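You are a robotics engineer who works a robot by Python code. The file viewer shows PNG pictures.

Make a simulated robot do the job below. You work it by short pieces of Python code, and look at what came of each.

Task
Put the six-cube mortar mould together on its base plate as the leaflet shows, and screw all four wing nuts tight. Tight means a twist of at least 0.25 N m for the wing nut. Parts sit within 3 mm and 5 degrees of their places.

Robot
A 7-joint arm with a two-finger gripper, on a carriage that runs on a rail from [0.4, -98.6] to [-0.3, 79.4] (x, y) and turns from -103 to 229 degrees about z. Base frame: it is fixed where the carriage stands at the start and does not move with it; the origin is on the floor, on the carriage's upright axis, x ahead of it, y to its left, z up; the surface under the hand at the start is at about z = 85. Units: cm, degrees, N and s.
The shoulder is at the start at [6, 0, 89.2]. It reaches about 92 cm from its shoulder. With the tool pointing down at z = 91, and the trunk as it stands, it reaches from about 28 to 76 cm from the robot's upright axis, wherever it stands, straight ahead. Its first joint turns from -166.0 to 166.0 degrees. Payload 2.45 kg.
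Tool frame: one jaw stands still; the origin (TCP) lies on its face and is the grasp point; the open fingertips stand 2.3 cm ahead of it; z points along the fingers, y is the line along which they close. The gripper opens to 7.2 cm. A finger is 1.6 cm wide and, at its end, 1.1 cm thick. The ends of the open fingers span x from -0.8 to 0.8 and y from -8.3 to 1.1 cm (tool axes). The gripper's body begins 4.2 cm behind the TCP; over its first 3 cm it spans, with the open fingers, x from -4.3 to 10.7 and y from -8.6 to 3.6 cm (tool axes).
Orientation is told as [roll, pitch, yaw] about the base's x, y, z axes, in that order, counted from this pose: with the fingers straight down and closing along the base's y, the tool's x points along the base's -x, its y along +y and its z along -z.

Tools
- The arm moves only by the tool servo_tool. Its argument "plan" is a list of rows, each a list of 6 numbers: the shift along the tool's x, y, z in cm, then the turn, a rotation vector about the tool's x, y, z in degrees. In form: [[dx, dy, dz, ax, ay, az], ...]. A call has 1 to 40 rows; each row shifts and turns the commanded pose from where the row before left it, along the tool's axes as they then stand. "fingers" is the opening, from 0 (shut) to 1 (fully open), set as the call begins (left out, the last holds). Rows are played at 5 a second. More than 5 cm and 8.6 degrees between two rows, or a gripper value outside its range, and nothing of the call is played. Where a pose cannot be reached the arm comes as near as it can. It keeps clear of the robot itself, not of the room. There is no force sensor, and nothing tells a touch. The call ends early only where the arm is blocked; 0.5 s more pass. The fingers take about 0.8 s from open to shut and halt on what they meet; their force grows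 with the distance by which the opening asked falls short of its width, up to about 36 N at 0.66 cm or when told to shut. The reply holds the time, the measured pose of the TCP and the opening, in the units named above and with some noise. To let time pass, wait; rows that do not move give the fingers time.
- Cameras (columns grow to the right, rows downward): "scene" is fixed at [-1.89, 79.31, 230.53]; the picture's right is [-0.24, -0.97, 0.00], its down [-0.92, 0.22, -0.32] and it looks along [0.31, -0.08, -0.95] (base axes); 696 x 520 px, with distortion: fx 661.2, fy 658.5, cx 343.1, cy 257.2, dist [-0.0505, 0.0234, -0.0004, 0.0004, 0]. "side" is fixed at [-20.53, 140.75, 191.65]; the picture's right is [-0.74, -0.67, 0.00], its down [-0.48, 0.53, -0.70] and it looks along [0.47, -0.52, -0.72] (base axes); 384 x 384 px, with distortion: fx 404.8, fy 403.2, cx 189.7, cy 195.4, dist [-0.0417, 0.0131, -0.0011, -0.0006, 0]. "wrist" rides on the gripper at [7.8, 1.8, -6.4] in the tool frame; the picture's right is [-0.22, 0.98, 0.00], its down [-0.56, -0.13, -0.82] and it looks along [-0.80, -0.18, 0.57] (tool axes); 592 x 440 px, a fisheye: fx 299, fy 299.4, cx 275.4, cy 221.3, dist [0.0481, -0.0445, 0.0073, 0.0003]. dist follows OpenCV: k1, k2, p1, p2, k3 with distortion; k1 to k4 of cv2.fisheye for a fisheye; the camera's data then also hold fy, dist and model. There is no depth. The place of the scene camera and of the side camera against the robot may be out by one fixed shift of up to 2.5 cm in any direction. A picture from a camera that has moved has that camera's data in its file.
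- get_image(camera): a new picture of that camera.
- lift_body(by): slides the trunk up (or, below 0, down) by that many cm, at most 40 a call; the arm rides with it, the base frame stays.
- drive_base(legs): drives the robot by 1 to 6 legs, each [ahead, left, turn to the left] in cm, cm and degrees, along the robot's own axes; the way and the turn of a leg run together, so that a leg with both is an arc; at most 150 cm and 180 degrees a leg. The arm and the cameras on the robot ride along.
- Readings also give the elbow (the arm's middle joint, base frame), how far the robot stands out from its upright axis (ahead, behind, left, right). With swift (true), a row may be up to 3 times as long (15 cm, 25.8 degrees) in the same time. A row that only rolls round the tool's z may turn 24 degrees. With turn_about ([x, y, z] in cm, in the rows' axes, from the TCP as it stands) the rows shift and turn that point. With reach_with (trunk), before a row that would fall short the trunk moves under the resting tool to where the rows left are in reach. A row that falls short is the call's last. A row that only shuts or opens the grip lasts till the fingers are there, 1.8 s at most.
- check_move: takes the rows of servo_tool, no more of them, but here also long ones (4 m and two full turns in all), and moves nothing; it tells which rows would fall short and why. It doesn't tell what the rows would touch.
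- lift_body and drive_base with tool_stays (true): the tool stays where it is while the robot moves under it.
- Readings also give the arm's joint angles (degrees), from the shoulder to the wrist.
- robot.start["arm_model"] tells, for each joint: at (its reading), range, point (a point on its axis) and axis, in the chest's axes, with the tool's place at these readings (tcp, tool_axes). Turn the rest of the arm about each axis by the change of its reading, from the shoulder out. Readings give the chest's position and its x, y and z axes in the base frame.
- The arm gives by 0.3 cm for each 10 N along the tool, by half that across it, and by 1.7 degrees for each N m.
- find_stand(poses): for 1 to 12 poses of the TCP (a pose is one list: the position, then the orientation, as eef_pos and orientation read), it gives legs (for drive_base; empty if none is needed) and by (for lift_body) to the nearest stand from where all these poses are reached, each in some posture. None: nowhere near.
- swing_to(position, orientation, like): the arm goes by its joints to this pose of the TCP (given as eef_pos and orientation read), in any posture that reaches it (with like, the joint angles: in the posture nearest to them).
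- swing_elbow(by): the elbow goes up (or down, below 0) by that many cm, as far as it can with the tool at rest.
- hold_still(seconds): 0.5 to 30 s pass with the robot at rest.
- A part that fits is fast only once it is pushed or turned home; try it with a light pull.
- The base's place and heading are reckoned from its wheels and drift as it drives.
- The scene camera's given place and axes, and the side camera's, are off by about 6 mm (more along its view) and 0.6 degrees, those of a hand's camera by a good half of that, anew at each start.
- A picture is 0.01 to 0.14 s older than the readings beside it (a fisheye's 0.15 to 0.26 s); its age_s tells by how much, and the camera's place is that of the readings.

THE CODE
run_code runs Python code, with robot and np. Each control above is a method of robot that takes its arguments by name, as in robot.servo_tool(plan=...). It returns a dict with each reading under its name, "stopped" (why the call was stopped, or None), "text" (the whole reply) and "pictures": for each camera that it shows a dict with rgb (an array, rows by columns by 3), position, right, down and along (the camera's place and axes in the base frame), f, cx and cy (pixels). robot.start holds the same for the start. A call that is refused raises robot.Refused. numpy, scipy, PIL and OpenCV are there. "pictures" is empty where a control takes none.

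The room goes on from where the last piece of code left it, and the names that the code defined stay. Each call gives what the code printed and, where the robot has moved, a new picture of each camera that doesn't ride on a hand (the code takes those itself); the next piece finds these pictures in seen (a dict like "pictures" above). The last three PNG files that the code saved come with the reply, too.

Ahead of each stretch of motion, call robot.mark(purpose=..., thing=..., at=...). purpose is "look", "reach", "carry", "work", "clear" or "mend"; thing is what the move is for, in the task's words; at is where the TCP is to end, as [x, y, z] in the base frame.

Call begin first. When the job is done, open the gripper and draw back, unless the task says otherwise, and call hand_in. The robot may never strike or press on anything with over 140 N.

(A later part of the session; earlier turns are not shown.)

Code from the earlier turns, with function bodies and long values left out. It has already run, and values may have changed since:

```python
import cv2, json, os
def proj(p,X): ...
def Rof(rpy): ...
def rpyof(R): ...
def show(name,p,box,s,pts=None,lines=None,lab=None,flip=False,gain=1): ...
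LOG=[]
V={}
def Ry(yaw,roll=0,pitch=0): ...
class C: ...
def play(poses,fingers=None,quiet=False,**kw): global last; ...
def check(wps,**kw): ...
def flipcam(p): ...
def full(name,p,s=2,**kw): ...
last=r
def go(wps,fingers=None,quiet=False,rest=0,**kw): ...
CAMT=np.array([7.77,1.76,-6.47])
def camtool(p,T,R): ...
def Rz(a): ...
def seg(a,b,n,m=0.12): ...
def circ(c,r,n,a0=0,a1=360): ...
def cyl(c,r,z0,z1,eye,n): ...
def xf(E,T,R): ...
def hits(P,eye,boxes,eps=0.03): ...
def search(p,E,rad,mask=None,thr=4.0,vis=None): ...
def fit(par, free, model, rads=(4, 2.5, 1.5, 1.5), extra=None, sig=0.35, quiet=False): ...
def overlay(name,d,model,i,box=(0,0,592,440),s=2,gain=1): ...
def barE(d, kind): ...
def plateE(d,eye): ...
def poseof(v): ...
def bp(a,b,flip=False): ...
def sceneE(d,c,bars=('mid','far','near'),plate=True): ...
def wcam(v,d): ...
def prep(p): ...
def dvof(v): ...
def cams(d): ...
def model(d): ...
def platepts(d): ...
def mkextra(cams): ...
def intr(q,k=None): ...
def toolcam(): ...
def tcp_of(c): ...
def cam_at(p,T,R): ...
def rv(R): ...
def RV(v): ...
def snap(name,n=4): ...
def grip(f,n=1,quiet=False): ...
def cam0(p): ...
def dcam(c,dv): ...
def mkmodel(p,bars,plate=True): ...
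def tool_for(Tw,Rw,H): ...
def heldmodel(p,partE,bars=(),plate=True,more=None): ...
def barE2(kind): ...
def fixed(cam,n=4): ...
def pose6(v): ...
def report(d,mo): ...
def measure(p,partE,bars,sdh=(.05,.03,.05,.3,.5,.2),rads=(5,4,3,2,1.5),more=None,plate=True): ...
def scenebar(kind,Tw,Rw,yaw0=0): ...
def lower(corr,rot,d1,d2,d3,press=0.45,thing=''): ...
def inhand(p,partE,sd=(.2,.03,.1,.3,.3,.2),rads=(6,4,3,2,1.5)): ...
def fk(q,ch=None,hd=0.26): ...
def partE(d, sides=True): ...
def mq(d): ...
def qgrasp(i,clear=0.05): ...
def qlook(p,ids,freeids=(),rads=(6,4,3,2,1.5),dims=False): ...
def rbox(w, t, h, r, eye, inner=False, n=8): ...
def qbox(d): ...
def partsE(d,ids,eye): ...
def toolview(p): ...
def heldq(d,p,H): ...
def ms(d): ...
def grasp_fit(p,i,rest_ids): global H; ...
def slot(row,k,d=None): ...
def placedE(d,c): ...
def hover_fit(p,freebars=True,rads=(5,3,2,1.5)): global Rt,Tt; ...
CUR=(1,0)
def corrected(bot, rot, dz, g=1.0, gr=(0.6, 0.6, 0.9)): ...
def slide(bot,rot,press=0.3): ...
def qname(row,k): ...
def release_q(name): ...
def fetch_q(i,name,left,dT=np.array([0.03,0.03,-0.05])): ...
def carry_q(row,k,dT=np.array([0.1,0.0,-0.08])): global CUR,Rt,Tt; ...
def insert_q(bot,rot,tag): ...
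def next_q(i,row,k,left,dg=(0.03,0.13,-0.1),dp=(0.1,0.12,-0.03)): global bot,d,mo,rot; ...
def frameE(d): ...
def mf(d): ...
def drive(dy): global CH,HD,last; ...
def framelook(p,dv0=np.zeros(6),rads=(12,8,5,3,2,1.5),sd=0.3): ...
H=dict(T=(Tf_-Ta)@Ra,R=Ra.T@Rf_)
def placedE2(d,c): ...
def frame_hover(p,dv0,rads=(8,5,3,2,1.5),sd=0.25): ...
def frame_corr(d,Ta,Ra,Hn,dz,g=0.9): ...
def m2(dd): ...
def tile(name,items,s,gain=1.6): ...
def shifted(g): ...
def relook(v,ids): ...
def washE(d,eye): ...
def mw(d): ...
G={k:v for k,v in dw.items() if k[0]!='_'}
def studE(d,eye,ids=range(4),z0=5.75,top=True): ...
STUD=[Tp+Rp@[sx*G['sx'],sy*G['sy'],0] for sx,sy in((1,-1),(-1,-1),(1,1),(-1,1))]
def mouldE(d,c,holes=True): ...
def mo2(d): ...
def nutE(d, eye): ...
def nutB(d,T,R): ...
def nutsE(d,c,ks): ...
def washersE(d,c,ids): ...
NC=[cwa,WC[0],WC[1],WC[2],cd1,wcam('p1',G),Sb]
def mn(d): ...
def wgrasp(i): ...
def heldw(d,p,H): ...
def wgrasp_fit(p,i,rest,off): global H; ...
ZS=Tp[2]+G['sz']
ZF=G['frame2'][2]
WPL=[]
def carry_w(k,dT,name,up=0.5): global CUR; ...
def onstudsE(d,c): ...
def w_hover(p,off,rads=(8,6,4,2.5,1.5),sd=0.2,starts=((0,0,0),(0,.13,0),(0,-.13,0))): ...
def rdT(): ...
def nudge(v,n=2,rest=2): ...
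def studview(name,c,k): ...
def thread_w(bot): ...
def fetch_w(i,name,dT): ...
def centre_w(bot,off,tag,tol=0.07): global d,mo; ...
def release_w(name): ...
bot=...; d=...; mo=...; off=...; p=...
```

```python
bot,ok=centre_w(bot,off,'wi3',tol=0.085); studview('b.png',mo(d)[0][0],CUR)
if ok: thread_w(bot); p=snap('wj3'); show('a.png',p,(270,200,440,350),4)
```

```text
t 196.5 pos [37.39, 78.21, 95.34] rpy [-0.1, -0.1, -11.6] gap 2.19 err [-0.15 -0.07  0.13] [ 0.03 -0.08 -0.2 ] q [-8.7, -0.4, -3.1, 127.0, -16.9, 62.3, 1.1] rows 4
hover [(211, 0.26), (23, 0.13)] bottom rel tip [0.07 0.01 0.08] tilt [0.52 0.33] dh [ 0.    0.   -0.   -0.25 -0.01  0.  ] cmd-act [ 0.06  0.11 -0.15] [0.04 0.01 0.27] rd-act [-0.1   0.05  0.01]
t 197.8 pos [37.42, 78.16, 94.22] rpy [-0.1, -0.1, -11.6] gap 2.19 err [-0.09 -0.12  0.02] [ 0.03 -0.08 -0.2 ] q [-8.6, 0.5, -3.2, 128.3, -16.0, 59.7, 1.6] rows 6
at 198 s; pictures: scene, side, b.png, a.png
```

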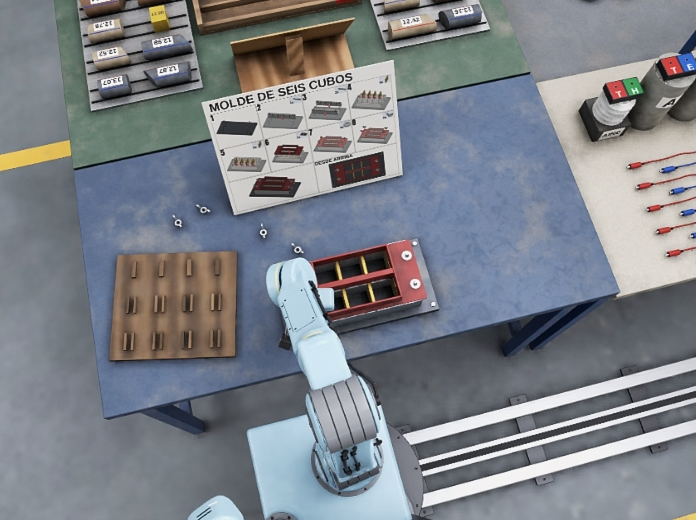

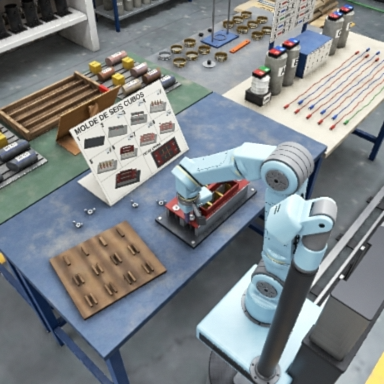

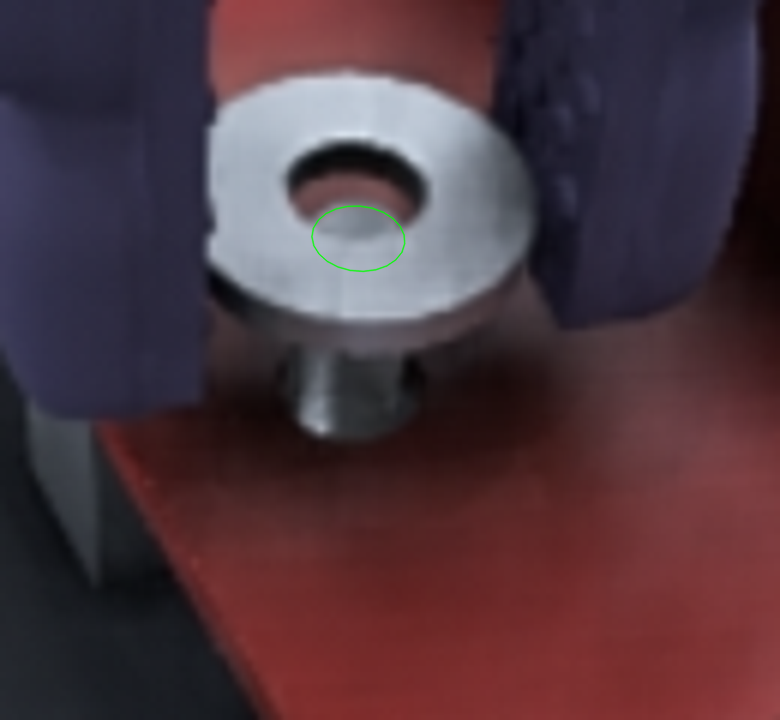

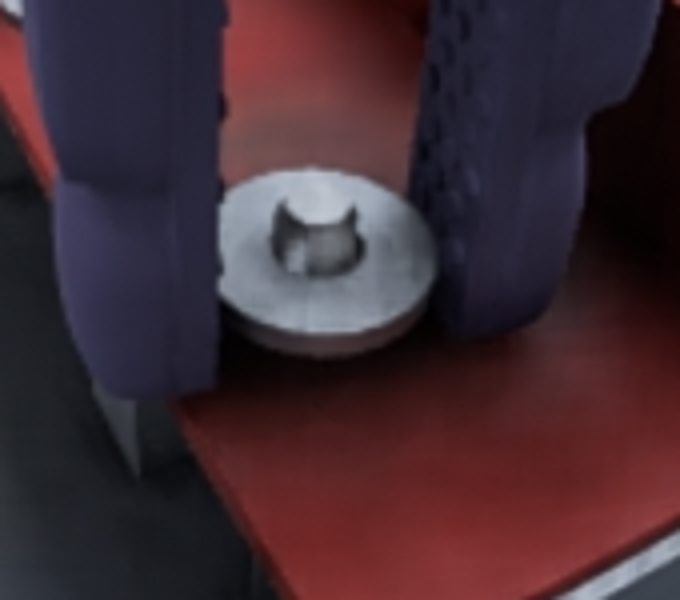

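```python
release_w('fourth washer')
CAMT=CAMT+[0.07,0.065,0]; TC=camtool(V['m1'],np.zeros(3),np.eye(3)); _TCm=camtool(V['m1'],np.zeros(3),np.eye(3))
G.update(nh=0.88,z2=2.1,a3=1.9,a2=1.3,a4=1.62,z4=0.7)
d=fit(G,dict(nh=.1,nt=.05,nr=.05,ni=.05,nb=.05,a2=.15,a3=.15,z2=.15,a4=.15,z4=.2,z5=.15,nz=.1,n1=np.array([.2,.2,4]),n2=np.array([.2,.2,4]),n3=np.array([.2,.2,4]),n4=np.array([.2,.2,4])),mn,rads=(2,1.5,1.2,1.0))
G={k:v for k,v in d.items() if k[0]!='_'}
Rn=Ry(G['n3'][2]); Tn=np.r_[G['n3'][:2],G['nz']]; Tg=Tn+Rn[:,1]*0.85+[0,0,2.25]; dT=np.array([0.03,0.25,-0.15])
robot.mark(purpose='reach',thing='first wing nut',at=Tg.tolist())
t=C.T.copy()
go([(t+[0,0,2.8],C.R),(t+[3,1,4.3],C.R),(Tg+dT+[-8,-0.5,10],Rn),(Tg+dT+Rn[:,1]*0.35+[0,0,5],Rn),(Tg+dT+Rn[:,1]*0.35+[0,0,2.8],Rn)],fingers=0.38,blend=1.2,vend=0.6,rest=2)
p=snap('na'); full('a.png',p); show('b.png',p,(290,230,420,350),7,gain=1.2)
```

```text
[(122, 0.3), (130, 0.27), (126, 0.32), (122, 0.39), (129, 0.2), (130, 0.27), (179, 0.24)]
  nh 0.963 +- 0.017
  nt 0.385 +- 0.013
  nr 0.806 +- 0.005
  ni 0.352 +- 0.007
  nb 0.812 +- 0.023
  a2 1.142 +- 0.022
  a3 1.944 +- 0.02
  z2 2.128 +- 0.018
  a4 1.586 +- 0.025
  z4 0.726 +- 0.037
  z5 0.3 +- 0.032
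  nz 85.336 +- 0.017
  n1 [66.977, 100.943, 22.478] +- [0.014, 0.006, 0.287]
  n2 [68.829, 94.482, 50.833] +- [0.013, 0.007, 0.473]
  n3 [59.764, 81.766, -1.394] +- [0.014, 0.009, 0.446]
  n4 [53.613, 74.867, 36.026] +- [0.007, 0.008, 0.425]
t 201.2 pos [59.9, 83.11, 90.26] rpy [0.4, 0.0, -1.7] gap 2.73 err [ 0.08 -0.11  0.02] [ 0.4  -0.01 -0.31] q [-8.2, 32.2, -0.6, 88.1, -18.5, 70.1, -9.6] rows 11
at 201 s; pictures: scene, side, a.png, b.png
```

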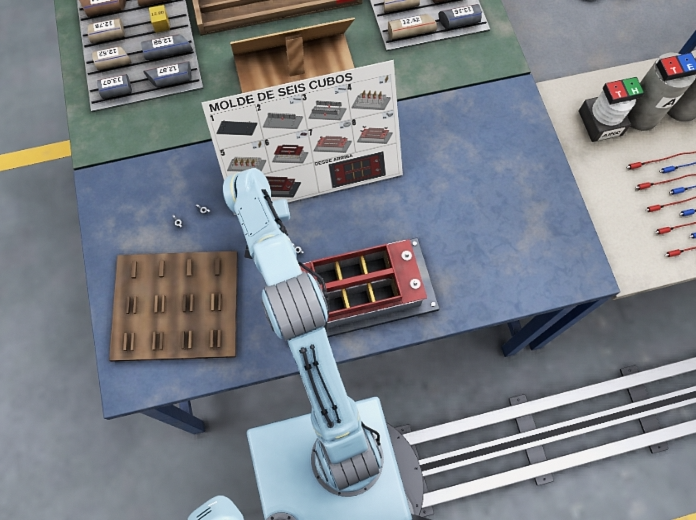

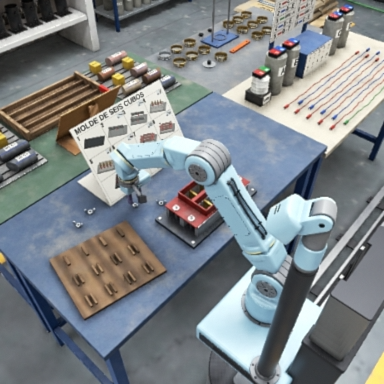

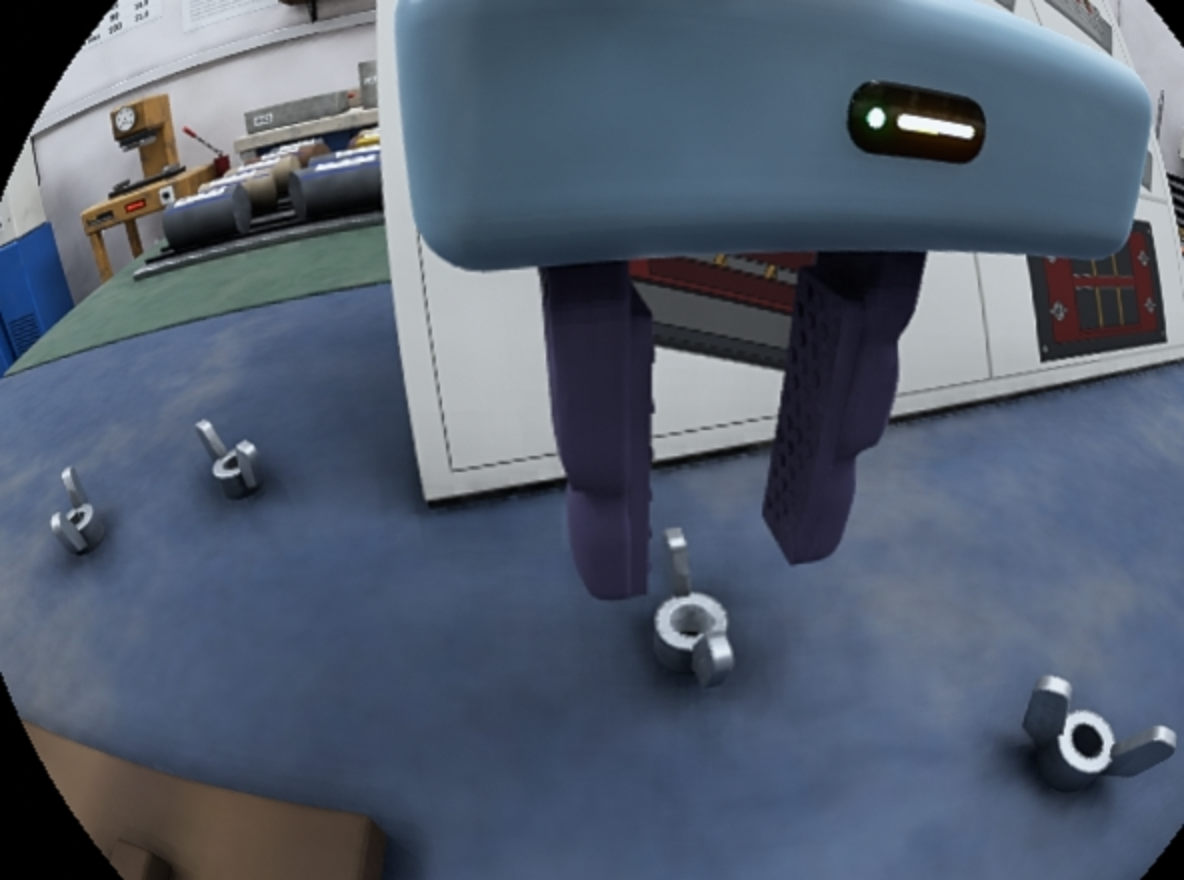

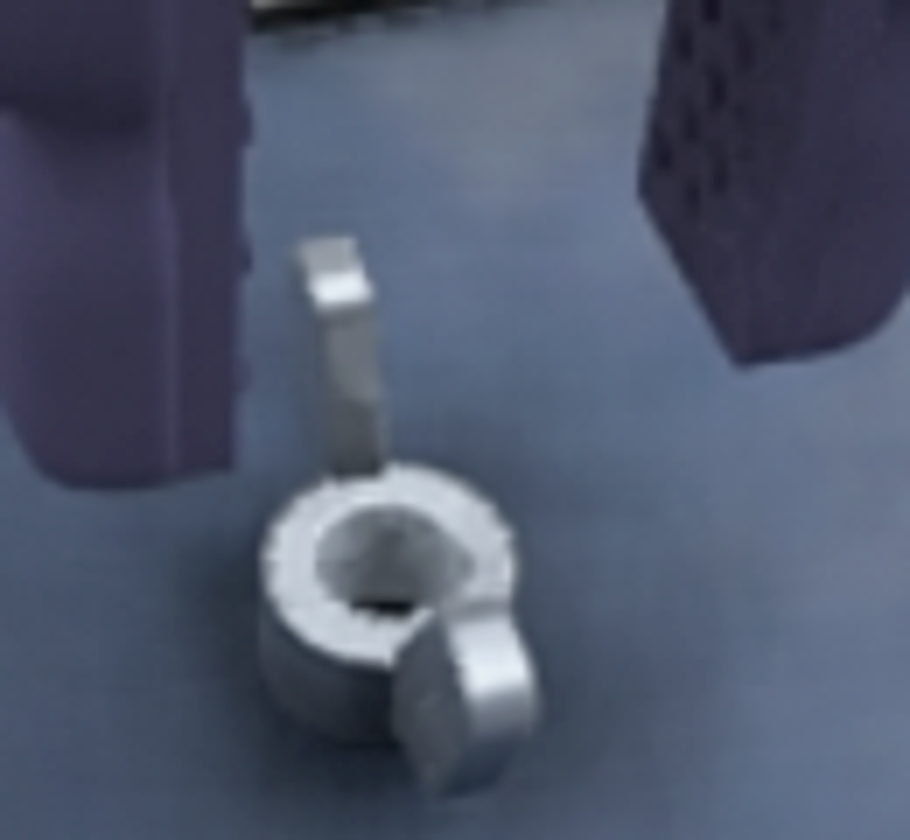

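```python
G.update(ni=0.45,nt=0.4)
def nutlook(p,ks,off,shape=False,rads=(6,4,2.5,1.5,1.2)):
    c0=cam0(p); pr=rdT()-off
    def mo(d):
        c=dcam(c0,d['dv']); o=[(c,*nutsE(d,c,ks),p['mask'])]
        return o+([(cc,*nutsE(d,cc,['n1','n2','n3','n4']),cc.get('mask')) for cc in NC[:3]] if shape else [])
    fr=dict(dv=np.array([.15,.15,.08,.15,.15,.2])); fr.update({k:np.array([.02,.02,1.]) for k in ks})
    if shape: fr.update(nh=.05,nt=.03,nr=.03,ni=.05,nb=.03,a2=.1,a3=.1,z2=.1,a4=.1,z4=.1,z5=.1,nz=.05)
    d=fit(dict(G,dv=np.r_[pr-p['T'],0,0,0.1]),fr,mo,rads=rads,quiet=not shape); Ta,Ra=tcp_of(mo(d)[0][0])
    print(d['_fit'],'tcp',Ta,rpyof(Ra),'cmd-act',C.T-Ta,rv(C.R@Ra.T),'rd-act',rdT()-Ta); return d,mo,Ta,Ra
d,mo,Ta,Ra=nutlook(p,['n1','n2','n3','n4'],np.array([-0.05,0.2,-0.08]),True); overlay('a.png',d,mo,0,(300,250,592,410),5)
```

```text
[(148, 0.18), (127, 0.46), (131, 0.25), (127, 0.25)]
  dv [0.025, -0.307, 0.03, 0.015, 0.043, 0.095] +- [0.02, 0.026, 0.018, 0.067, 0.098, 0.041]
  n1 [66.984, 100.961, 22.569] +- [0.013, 0.007, 0.247]
  n2 [68.814, 94.494, 50.487] +- [0.013, 0.008, 0.306]
  n3 [59.777, 81.766, -1.457] +- [0.012, 0.013, 0.252]
  n4 [53.619, 74.859, 36.117] +- [0.008, 0.012, 0.292]
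  nh 0.969 +- 0.015
  nt 0.382 +- 0.011
  nr 0.78 +- 0.004
  ni 0.398 +- 0.007
  nb 0.805 +- 0.019
  a2 1.136 +- 0.017
  a3 1.97 +- 0.017
  z2 2.121 +- 0.017
  a4 1.585 +- 0.019
  z4 0.717 +- 0.027
  z5 0.301 +- 0.024
  nz 85.327 +- 0.015
[(148, 0.18), (127, 0.46), (131, 0.25), (127, 0.25)] tcp [59.92 82.82 90.28] [ 0.41  0.04 -1.6 ] cmd-act [-0.1   0.4  -0.05] [-0.41 -0.03  0.21] rd-act [-0.05  0.26 -0.01]
at 201 s; pictures: a.png
```

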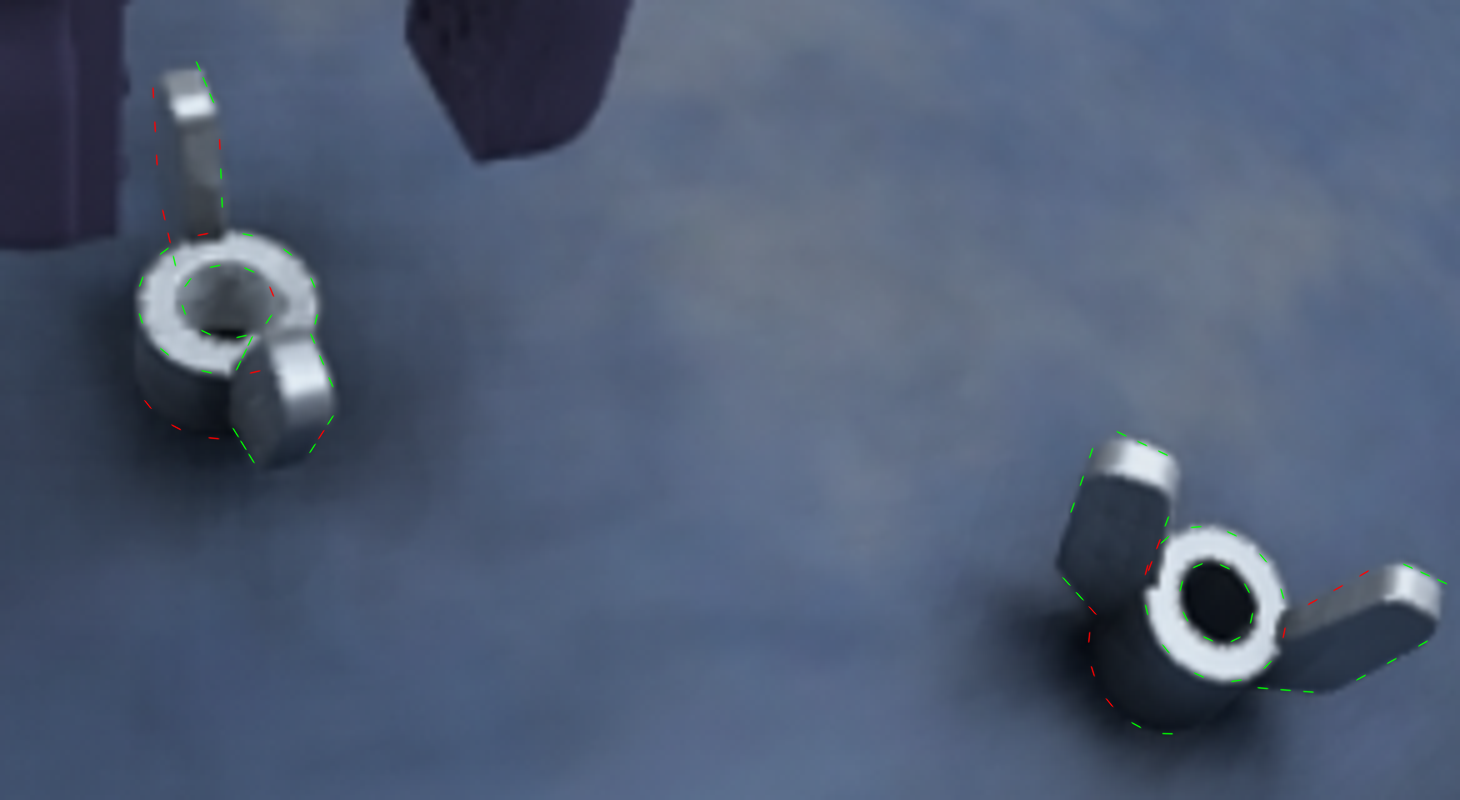

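```python
G={k:v for k,v in d.items() if k[0]!='_' and k!='dv'}; G.update(ni=0.42,nr=0.78,nb=0.8,a3=1.92)
def ngrasp(k,yaw):
    R=Ry(yaw); return np.r_[G[k][:2],G['nz']]+R[:,1]*(0.8+0.07)+[0,0,2.05+0.22],R
Tg,Rg=ngrasp('n3',G['n3'][2]); dT=C.T-Ta-[0,0.05,0]; dRn=RV([-0.25,0,0.2]); y=Rg[:,1]
go([(Tg+dT+y*0.25+[0,0,0.9],dRn@Rg),(Tg+dT,dRn@Rg)],v=1.2,blend=0.4,vend=0.4)
grip(0,2); p=snap('nb')
def heldn(d,p,H):
    tc=toolview(p); Th=H['T']+d['dh'][:3]; Rh=RV(d['dh'][3:])@H['R']; return (tc,xf(nutE(d,(tc['position']-Th)@Rh),Th,Rh),nutB(d,Th,Rh),p['mask2']),Th,Rh
def tightmask(p):
    m=p['mask'].copy(); gap=p['gap']; m[200:330,331:460]=0
    P=np.array([[x,y,z] for x in(-.8,.78) for y,z in((-gap-.02,2.1),(-gap-1.1,2.1),(-gap-.02,-3),(-gap-1.6,-1))])
    cv2.fillConvexPoly(m,cv2.convexHull(np.round(proj(toolcam(),P)).astype(np.int32)),1); p['mask2']=m
def ngrasp_fit(p,k,rest,off):
    global H
    tightmask(p); c0=cam0(p); pr=rdT()-off; Xw=np.r_[G[k][:2],G['nz']]; Ra=C.R; H=dict(T=(Xw-pr)@Ra,R=Ry(rpyof(C.R)[2]).T@Rz(G[k][2])); H['T'][1]=-0.79
    def mo(d):
        c=dcam(c0,d['dv']); return [heldn(d,p,H)[0]]+([(c,*nutsE(d,c,rest),p['mask'])] if rest else [])
    def ex(d):
        T,R=tcp_of(dcam(c0,d['dv'])); return np.r_[((Xw-T)@R-H['T']-d['dh'][:3])/np.array([.05,.15,.03]),(T-pr)/0.08]
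    d=fit(dict(G,dv=np.r_[pr-p['T'],0,0,0],dh=np.zeros(6)),dict(dv=np.array([.2]*3+[.2]*3),dh=np.array([.2,.03,.2,.5,.7,3])),mo,rads=(6,4,2.5,1.5),extra=ex,quiet=True)
    _,Th,Rh=heldn(d,p,H); Ta,Ra=tcp_of(dcam(c0,d['dv'])); H=dict(T=Th,R=Rh); print('grasp',d['_fit'],'H',Th,d['dh'][3:],'cmd-act',C.T-Ta,'rd-act',rdT()-Ta); d['dh']=np.zeros(6); return d,mo
d,mo=ngrasp_fit(p,'n3',['n1','n2','n4'],np.array([-0.05,0.24,-0.03])); overlay('a.png',d,mo,0,(280,200,420,330),7,gain=1.2)
```

```text
t 202.1 pos [59.68, 82.71, 87.55] rpy [-0.1, 0.0, -1.8] gap 2.73 err [-0.02 -0.27  0.  ] [ 0.15  0.   -0.54] q [-8.2, 33.6, -0.7, 90.7, -17.4, 65.4, -8.0] rows 3
t 203.1 pos [59.67, 82.72, 87.56] rpy [-0.1, 0.0, -1.8] gap 1.51 err [-0.03 -0.26  0.01] [ 0.15  0.   -0.54] q [-8.2, 33.6, -0.7, 90.8, -17.4, 65.4, -8.0] rows 2
grasp [(21, 0.26), (112, 0.26)] H [-0.13 -0.74  2.24] [ 0.16 -0.33 -1.09] cmd-act [ 0.04  0.52 -0.02] rd-act [-0.03  0.28 -0.  ]
at 203 s; pictures: scene, side, a.png
```

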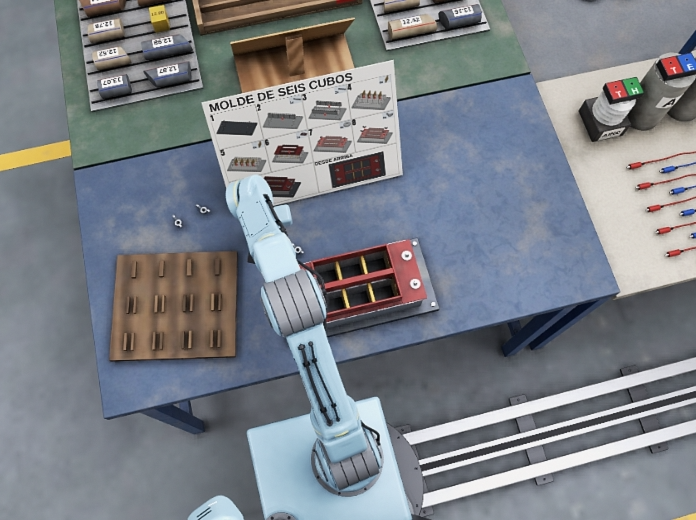

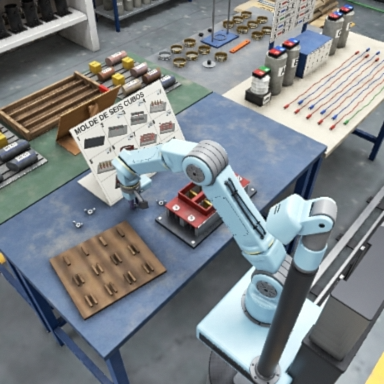

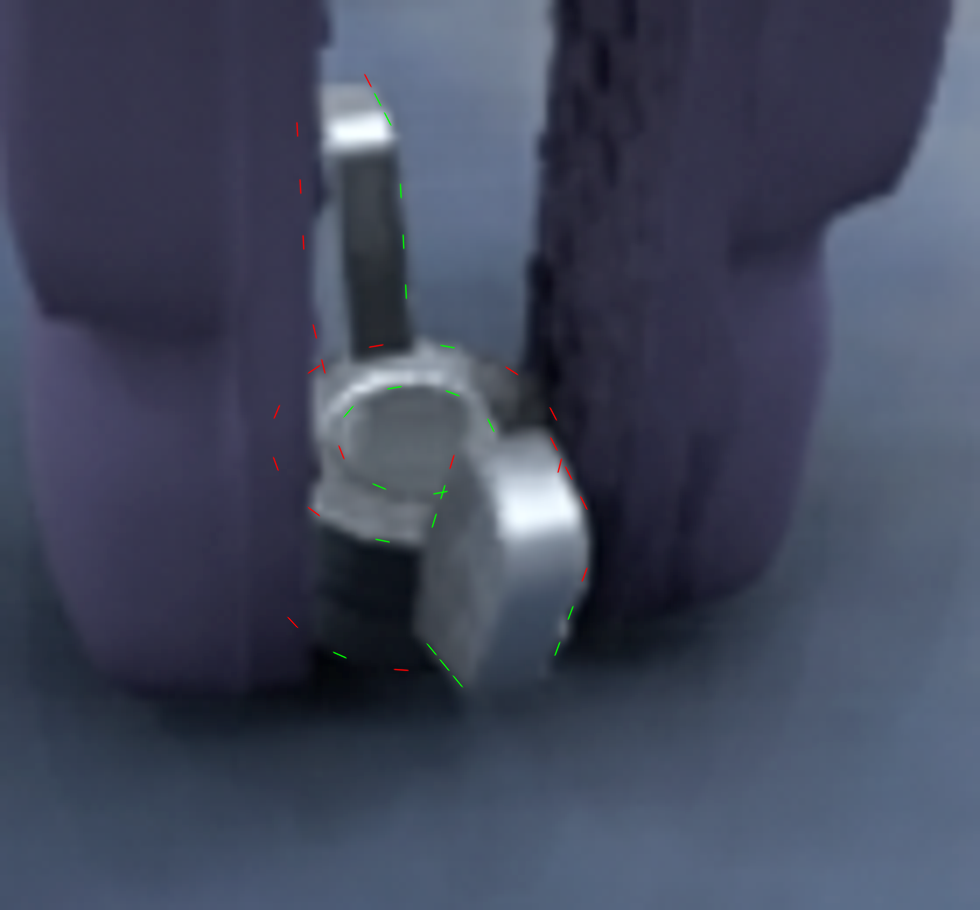

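```python
H['T'][1]=-0.755
def ncarry_pose(k,yaw,up,dT):
    R=Ry(yaw); return np.r_[STUD[k][:2],ZS+up]-R@H['T']+dT,dRn@R
CUR=2; Th,Rh=ncarry_pose(2,146,0.4,np.array([0.03,0.22,-0.18])); t=C.T.copy()
wps=[(t+[0,0,3],C.R),(t+[-5,-1.5,8.5],Ry(35)),(np.array([47.5,78,98.5]),Ry(105)),(Th+[0,0,1.5],Ry(140)),(Th,Rh)]
check(wps+[(Th,Ry(30)),(Th,Ry(-90)),(Th,Ry(-178))])
robot.mark(purpose='carry',thing='first wing nut',at=(Th-[0,0,0.6]).tolist())
go(wps,blend=1.0,vend=0.4,rest=2,w=8.4)
p=snap('nc'); tightmask(p)
NPL={}
def onstudsE(d,c):
    E=[np.zeros((0,6))];B=[]
    for i in WPL:
        B.append((np.r_[STUD[i][:2],ZF],np.eye(3),[-1.15,-1.15,0],[1.15,1.15,.3]))
        if i in NPL: B.append((np.r_[STUD[i][:2],ZF],np.eye(3),[-1.9,-1.9,0],[1.9,1.9,2.5]))
    return np.vstack(E),B
def n_hover(p,off,rads=(8,6,4,2.5,1.5),sd=0.2,starts=((0,0,0),(0,.13,0),(0,-.13,0))):
    c0=cam0(p); pr=rdT()-off; best=None
    def mo(d):
        c=dcam(c0,d['dv']); T,R=tcp_of(c); hv,Th,Rh=heldn(d,p,H); E,B=mouldE(d,c,holes=False); hb=[(T+R@Th,R@Rh,[-.85,-.85,-.03],[.85,.85,1.0]),(T+R@Th,R@Rh,[-2,-.27,.3],[2,.27,2.2])]
        Es=studE(d,c['position'],[i for i in range(4) if i not in NPL],z0=5.95); return [(c,np.vstack([E,Es,Es]),B+hb+onstudsE(d,c)[1],p['mask']),hv]
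    for s0 in starts:
        d=fit(dict(G,dv=np.r_[pr+s0-p['T'],0,0,0.0],dh=np.zeros(6)),dict(dv=np.array([sd]*3+[.2]*3),dh=np.array([.02,.01,.02,.3,.5,1])),mo,rads=rads,quiet=True)
        sc=d['_fit'][0][0]/(0.3+d['_fit'][0][1])
        if best is None or sc>best[0]: best=(sc,d)
        if d['_fit'][0][1]<0.27 and d['_fit'][0][0]>110: break
    d=best[1]
    Ta,Ra=tcp_of(dcam(c0,d['dv'])); _,Th,Rh=heldn(d,p,H); bot=Ta+Ra@Th-np.r_[STUD[CUR][:2],ZS]
    print('hover',d['_fit'],'bottom rel tip',np.round(bot,3),'tilt',(Ra@Rh)[:2,2]*57.3,'dh',d['dh'],'cmd-act',C.T-Ta,rv(C.R@Ra.T),'rd-act',rdT()-Ta); return d,mo,bot,rdT()-Ta
d,mo,bot,off=n_hover(p,np.array([-0.03,0.1,-0.1])); overlay('a.png',d,mo,0,(0,110,592,440),2); print(last['text'].split('\n')[6])
```

```text
every row is in reach
t 207.6 pos [43.83, 76.27, 96.16] rpy [-0.1, 0.0, 145.8] gap 1.51 err [-0.05 -0.22  0.02] [ 0.33 -0.06 -0.4 ] q [18.8, 7.8, 22.5, 115.9, -21.7, 66.8, -157.9] rows 22
hover [(161, 0.2), (23, 0.32)] bottom rel tip [ 0.08 -0.1   0.42] tilt [ 0.23 -0.54] dh [ 0.    0.01  0.01  0.12 -0.04  0.26] cmd-act [-0.05  0.31 -0.21] [-0.35 -0.08  0.6 ] rd-act [-0.12  0.1  -0.13]
joints allow a turn about the tool's z of: [330.0, -20.0]
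at 208 s; pictures: scene, side, a.png
```

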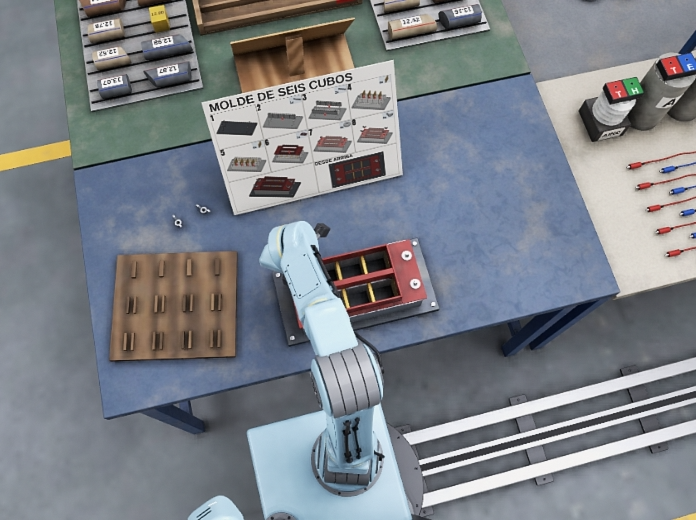

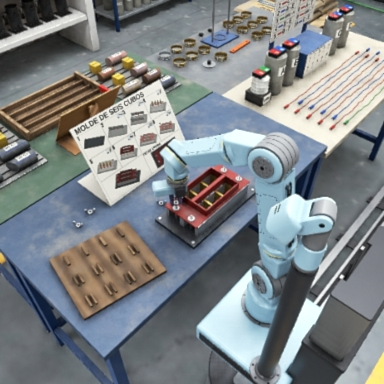

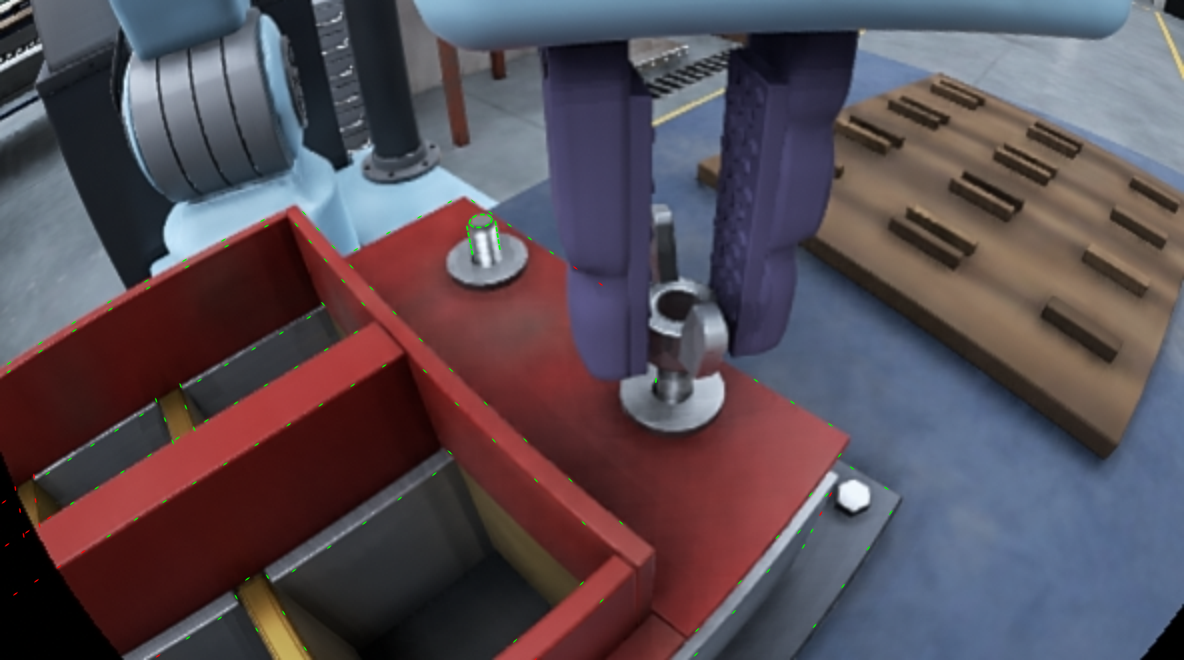

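```python
nudge([-0.08,0.04,-0.28])
p=snap('nd'); tightmask(p); d,mo,bot,off=n_hover(p,np.array([-0.1,0.1,-0.1]))
show('a.png',mo(d)[0][0],(280,210,400,335),6,gain=1.2)
```

```text
t 208.5 pos [43.7, 76.42, 95.91] rpy [0.0, -0.1, 145.7] gap 1.51 err [-0.1  -0.11  0.05] [ 0.31  0.08 -0.5 ] q [18.7, 7.9, 22.5, 116.5, -21.5, 65.9, -157.4] rows 4
hover [(155, 0.22), (24, 0.24)] bottom rel tip [-0.04 -0.09  0.01] tilt [ 0.14 -0.52] dh [-0.01  0.01  0.    0.13  0.02  0.21] cmd-act [-0.02  0.35 -0.07] [-0.36 -0.04  0.51] rd-act [-0.12  0.21 -0.01]
at 209 s; pictures: scene, side, a.png
```

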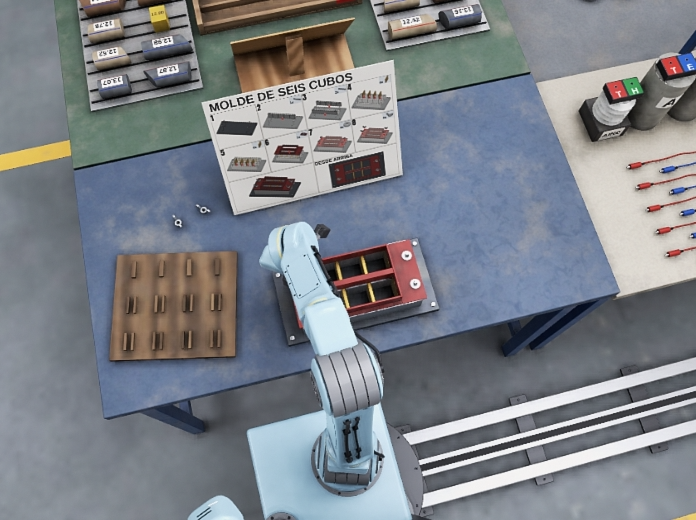

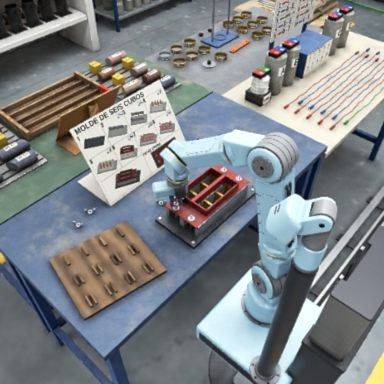

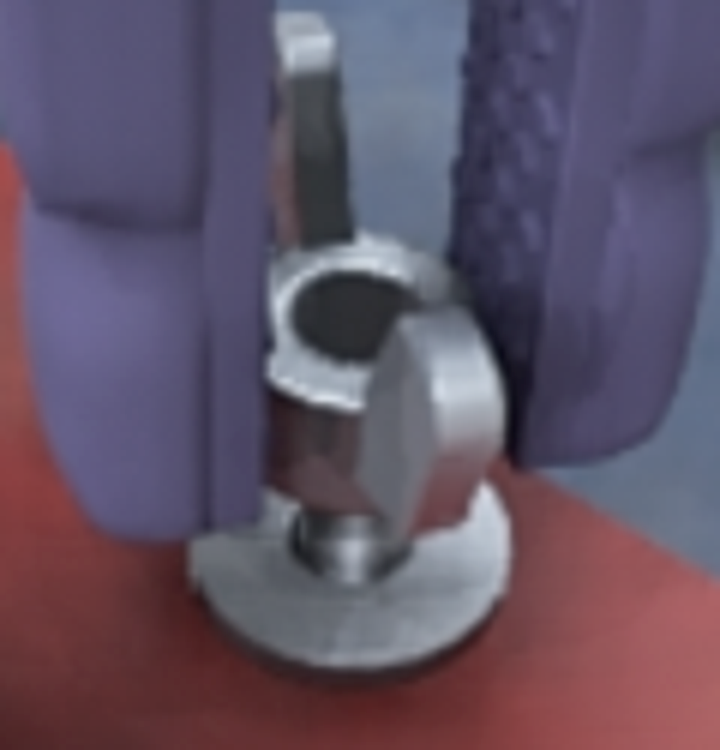

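```python
t=C.T+[0.03,0.07,0]
play([(t,C.R),(t+[0,0,-.18],C.R),(t+[0,0,-.36],C.R),(t+[0,0,-.55],C.R),(t+[0,0,-.55],C.R),(t+[0,0,-.55],C.R)])
p=snap('ne'); tightmask(p); d,mo,bot,off=n_hover(p,np.array([-0.1,0.15,-0.06]))
show('a.png',mo(d)[0][0],(280,210,400,335),6,gain=1.2)
```

```text
t 209.8 pos [43.69, 76.56, 95.4] rpy [0.0, -0.1, 145.7] gap 1.51 err [-0.14 -0.04  0.09] [ 0.31  0.08 -0.5 ] q [18.5, 8.3, 22.5, 116.9, -21.4, 64.9, -156.7] rows 6
hover [(155, 0.22), (24, 0.29)] bottom rel tip [ 0.01  0.04 -0.46] tilt [ 0.23 -0.61] dh [-0.    0.01  0.01  0.11 -0.08  0.23] cmd-act [-0.04  0.29 -0.15] [-0.4  -0.04  0.56] rd-act [-0.15  0.19 -0.03]
at 210 s; pictures: scene, side, a.png
```

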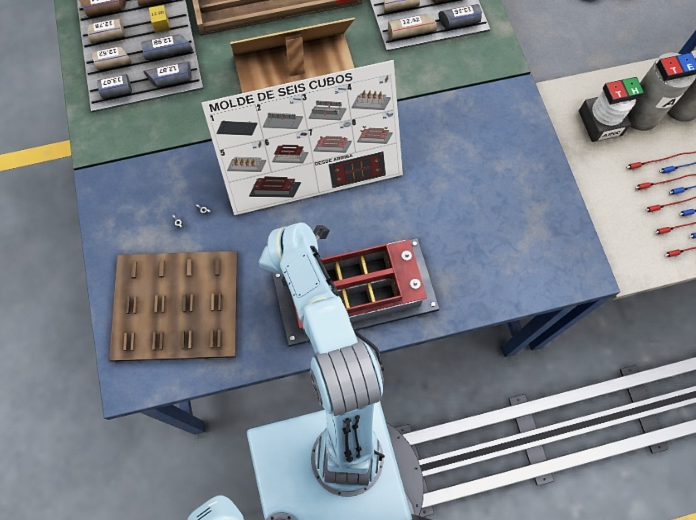

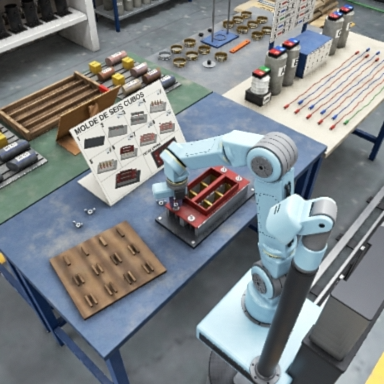

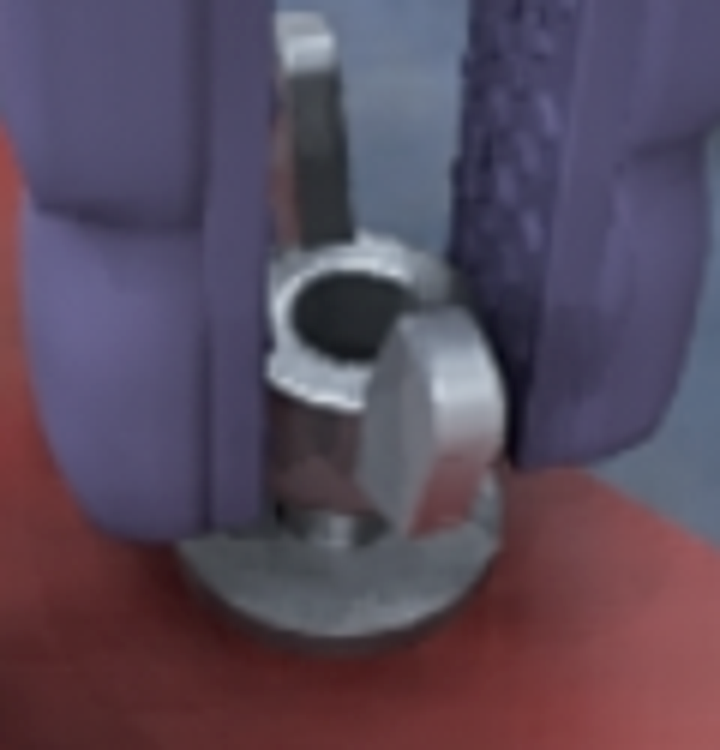

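```python
t=C.T.copy()
play([(t+[0,0,-.15],C.R),(t+[0,0,-.3],C.R),(t+[0,0,-.42],C.R),(t+[0,0,-.42],C.R),(t+[0,0,-.42],C.R)])
p=snap('nf'); tightmask(p); d,mo,bot,off=n_hover(p,np.array([-0.13,0.18,-0.04]))
show('a.png',mo(d)[0][0],(280,210,400,335),5,gain=1.2)
```

```text
t 210.9 pos [43.77, 76.57, 95.05] rpy [0.0, -0.1, 145.7] gap 1.51 err [-0.06 -0.03  0.16] [ 0.31  0.08 -0.5 ] q [18.5, 8.5, 22.5, 117.2, -21.3, 64.3, -156.4] rows 5
hover [(152, 0.2), (24, 0.19)] bottom rel tip [ 0.    0.02 -0.72] tilt [ 0.06 -0.66] dh [ 0.    0.01  0.02  0.24 -0.05  0.22] cmd-act [-0.02  0.3  -0.33] [-0.36  0.03  0.55] rd-act [-0.08  0.21 -0.11]
at 211 s; pictures: scene, side, a.png
```

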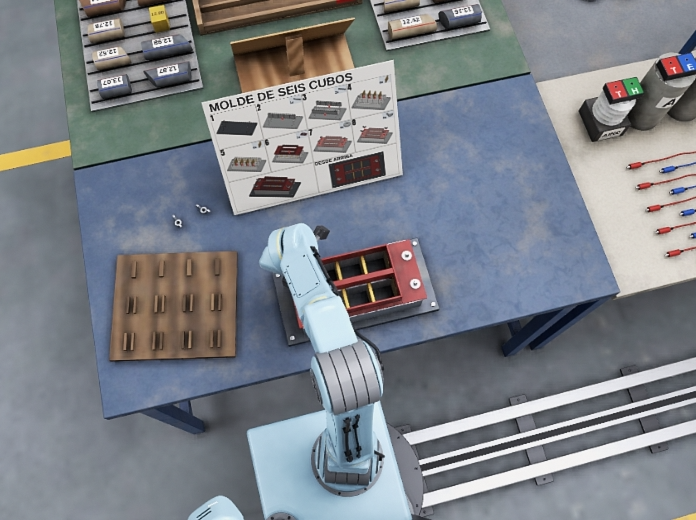

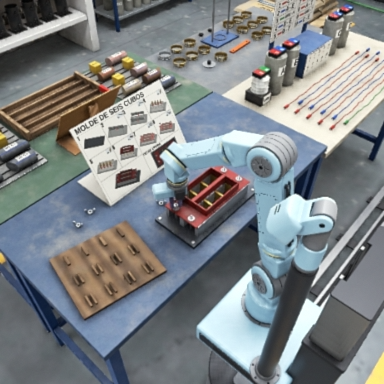

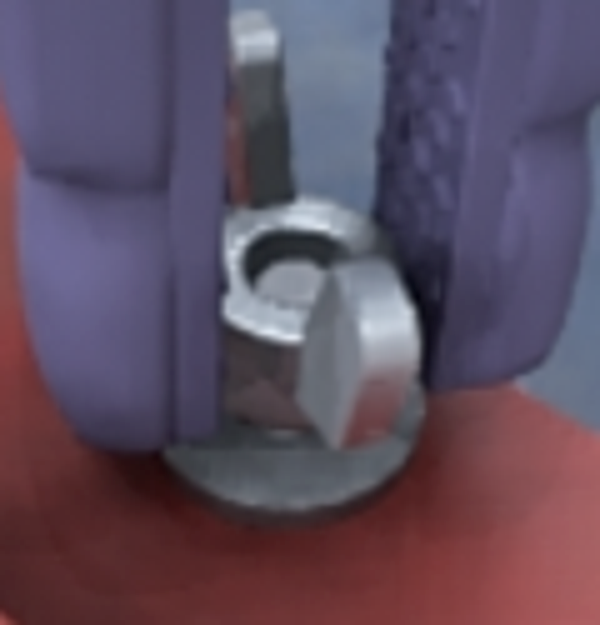

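```python
def roll(angles,about,fingers=None,rest=0,quiet=False,dz=None,**kw):
    # turn about the tool's z through the point `about` (tool frame); angles: degrees per row
    global last
    about=np.array([about[0],about[1],0.]); dz=np.zeros(len(angles)) if dz is None else np.array(dz)
    rows=[[0,0,float(z),0,0,float(a)] for a,z in zip(angles,dz)]+[[0]*6]*rest; a=dict(plan=rows,turn_about=about.tolist(),**kw)
    if fingers is not None: a['fingers']=fingers
    r=robot.servo_tool(**a); last=r
    P=C.T+C.R@(about+[0,0,dz.sum()]); C.R=C.R@Rz(float(np.sum(angles))); C.T=P-C.R@about
    LOG.append({**{k:v for k,v in r.items() if k!='pictures'},'cT':C.T.copy(),'cR':C.R.copy()})
    e=np.array(r['eef_pos'])-C.T; er=rv(Rof(r['orientation'])@C.R.T)
    if not quiet or r['stopped']: print('t',r['time'],'pos',r['eef_pos'],'rpy',r['orientation'],'gap',r['finger_gap'],'err',e,er,'q',r['joint angles'])
    if r['stopped']: print('STOPPED',r['text']); raise RuntimeError('stopped')
    return r
def prof(total,vmax=22,v0=10,vend=10):
    s=np.sign(total); T=abs(total)
    if T<=v0+vend: n=max(1,int(np.ceil(T/max(v0,vend)))); return [s*T/n]*n
    n=int(np.ceil((T-v0-vend)/vmax)); w=np.array([v0]+[vmax]*n+[vend],float); return list(s*w*T/w.sum())
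robot.mark(purpose='work',thing='first wing nut',at=C.T.tolist())
roll(prof(160,20),H['T'],rest=2)
p=snap('ng'); tightmask(p); d,mo,bot,off=n_hover(p,np.array([-0.08,0.18,-0.08]))
show('a.png',mo(d)[0][0],(280,210,400,335),5,gain=1.2)
```

```text
Traceback (most recent call last):
  File "code76", line 20, in <module>
    roll(prof(160,20),H['T'],rest=2)
    ~~~~^^^^^^^^^^^^^^^^^^^^^^^^^^^^
  File "code76", line 8, in roll
    r=robot.servo_tool(**a); last=r
Refused: row 2 steps farther than a row can; nothing moved
at 211 s; pictures: scene, side
```

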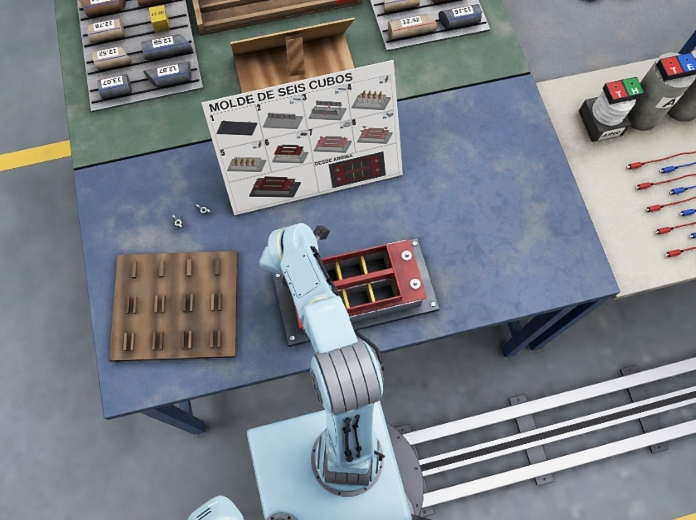

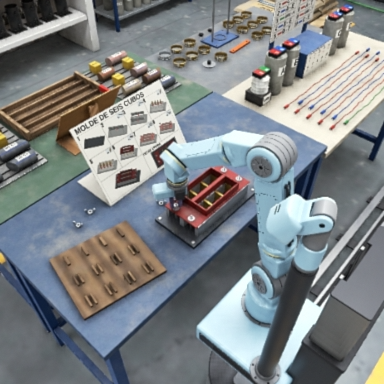

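```python
for vm in(14,10,8.5):
    try:
        roll(prof(160,vm,8,8),H['T'],rest=2); print('rows of',vm); VM=vm; break
    except robot.Refused as e: print(vm,e)
p=snap('ng'); tightmask(p); d,mo,bot,off=n_hover(p,np.array([-0.08,0.18,-0.08]))
show('a.png',mo(d)[0][0],(280,210,400,335),5,gain=1.2)
```

```text
t 214.0 pos [44.17, 77.91, 95.06] rpy [-0.3, -0.1, -13.9] gap 1.51 err [-0.03 -0.15  0.18] [-0.07 -0.03 -0.1 ] q [1.4, 8.7, 6.0, 116.4, -18.9, 64.4, 2.5]
rows of 14
hover [(202, 0.2), (23, 0.41)] bottom rel tip [-0.01  0.03 -0.71] tilt [-0.3   0.42] dh [-0.01  0.01 -0.    0.06  0.03 -0.66] cmd-act [ 0.    0.3  -0.32] [-0.11  0.06 -0.27] rd-act [-0.03  0.12 -0.13]
at 214 s; pictures: scene, side, a.png
```

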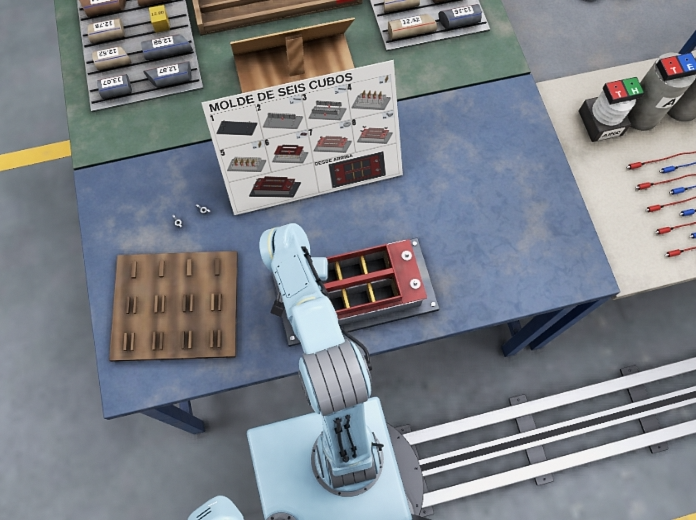

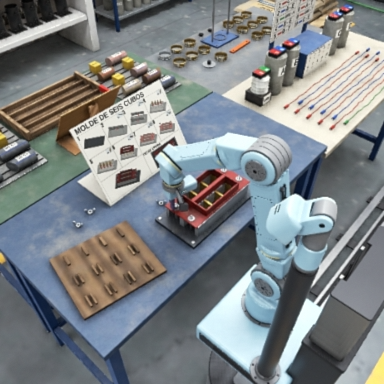

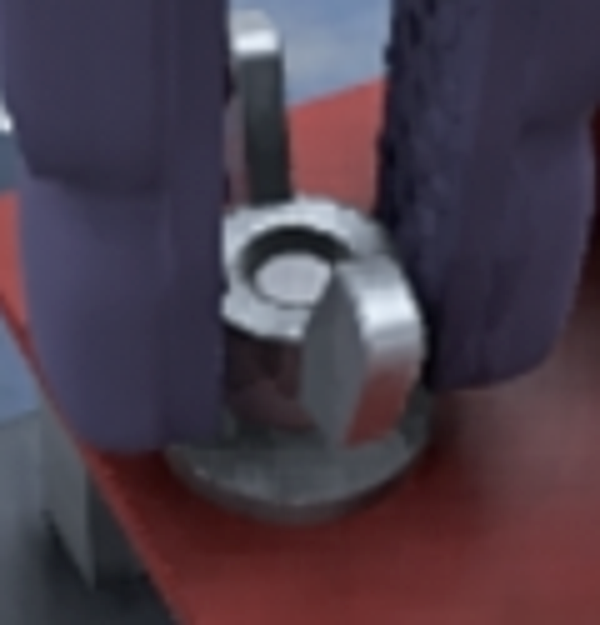

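```python
an=prof(162,14,8,8)
roll(an,H['T'],rest=2,dz=[0.05/len(an)]*len(an))
p=snap('nh'); tightmask(p); d,mo,bot,off=n_hover(p,np.array([-0.05,0.15,-0.1])); print(last['text'].split('\n')[6])
tile('a.png',[(V[v],(305,235,375,320)) for v in('nf','ng','nh')],7,1.2)
```

```text
t 217.1 pos [44.16, 76.43, 95.01] rpy [-0.1, -0.2, -175.9] gap 1.51 err [-0.17 -0.12  0.17] [ 0.34  0.21 -0.1 ] q [-14.2, 8.9, -14.2, 116.4, -14.7, 64.6, 157.7]
hover [(193, 0.23), (23, 0.19)] bottom rel tip [ 0.02  0.02 -0.81] tilt [ 0.47 -0.37] dh [ 0.    0.01  0.01  0.17 -0.08 -0.7 ] cmd-act [-0.04  0.31 -0.27] [-0.33 -0.04 -0.02] rd-act [-0.18  0.14 -0.06]
joints allow a turn about the tool's z of: [10.0, -340.0]
at 217 s; pictures: scene, side, a.png
```

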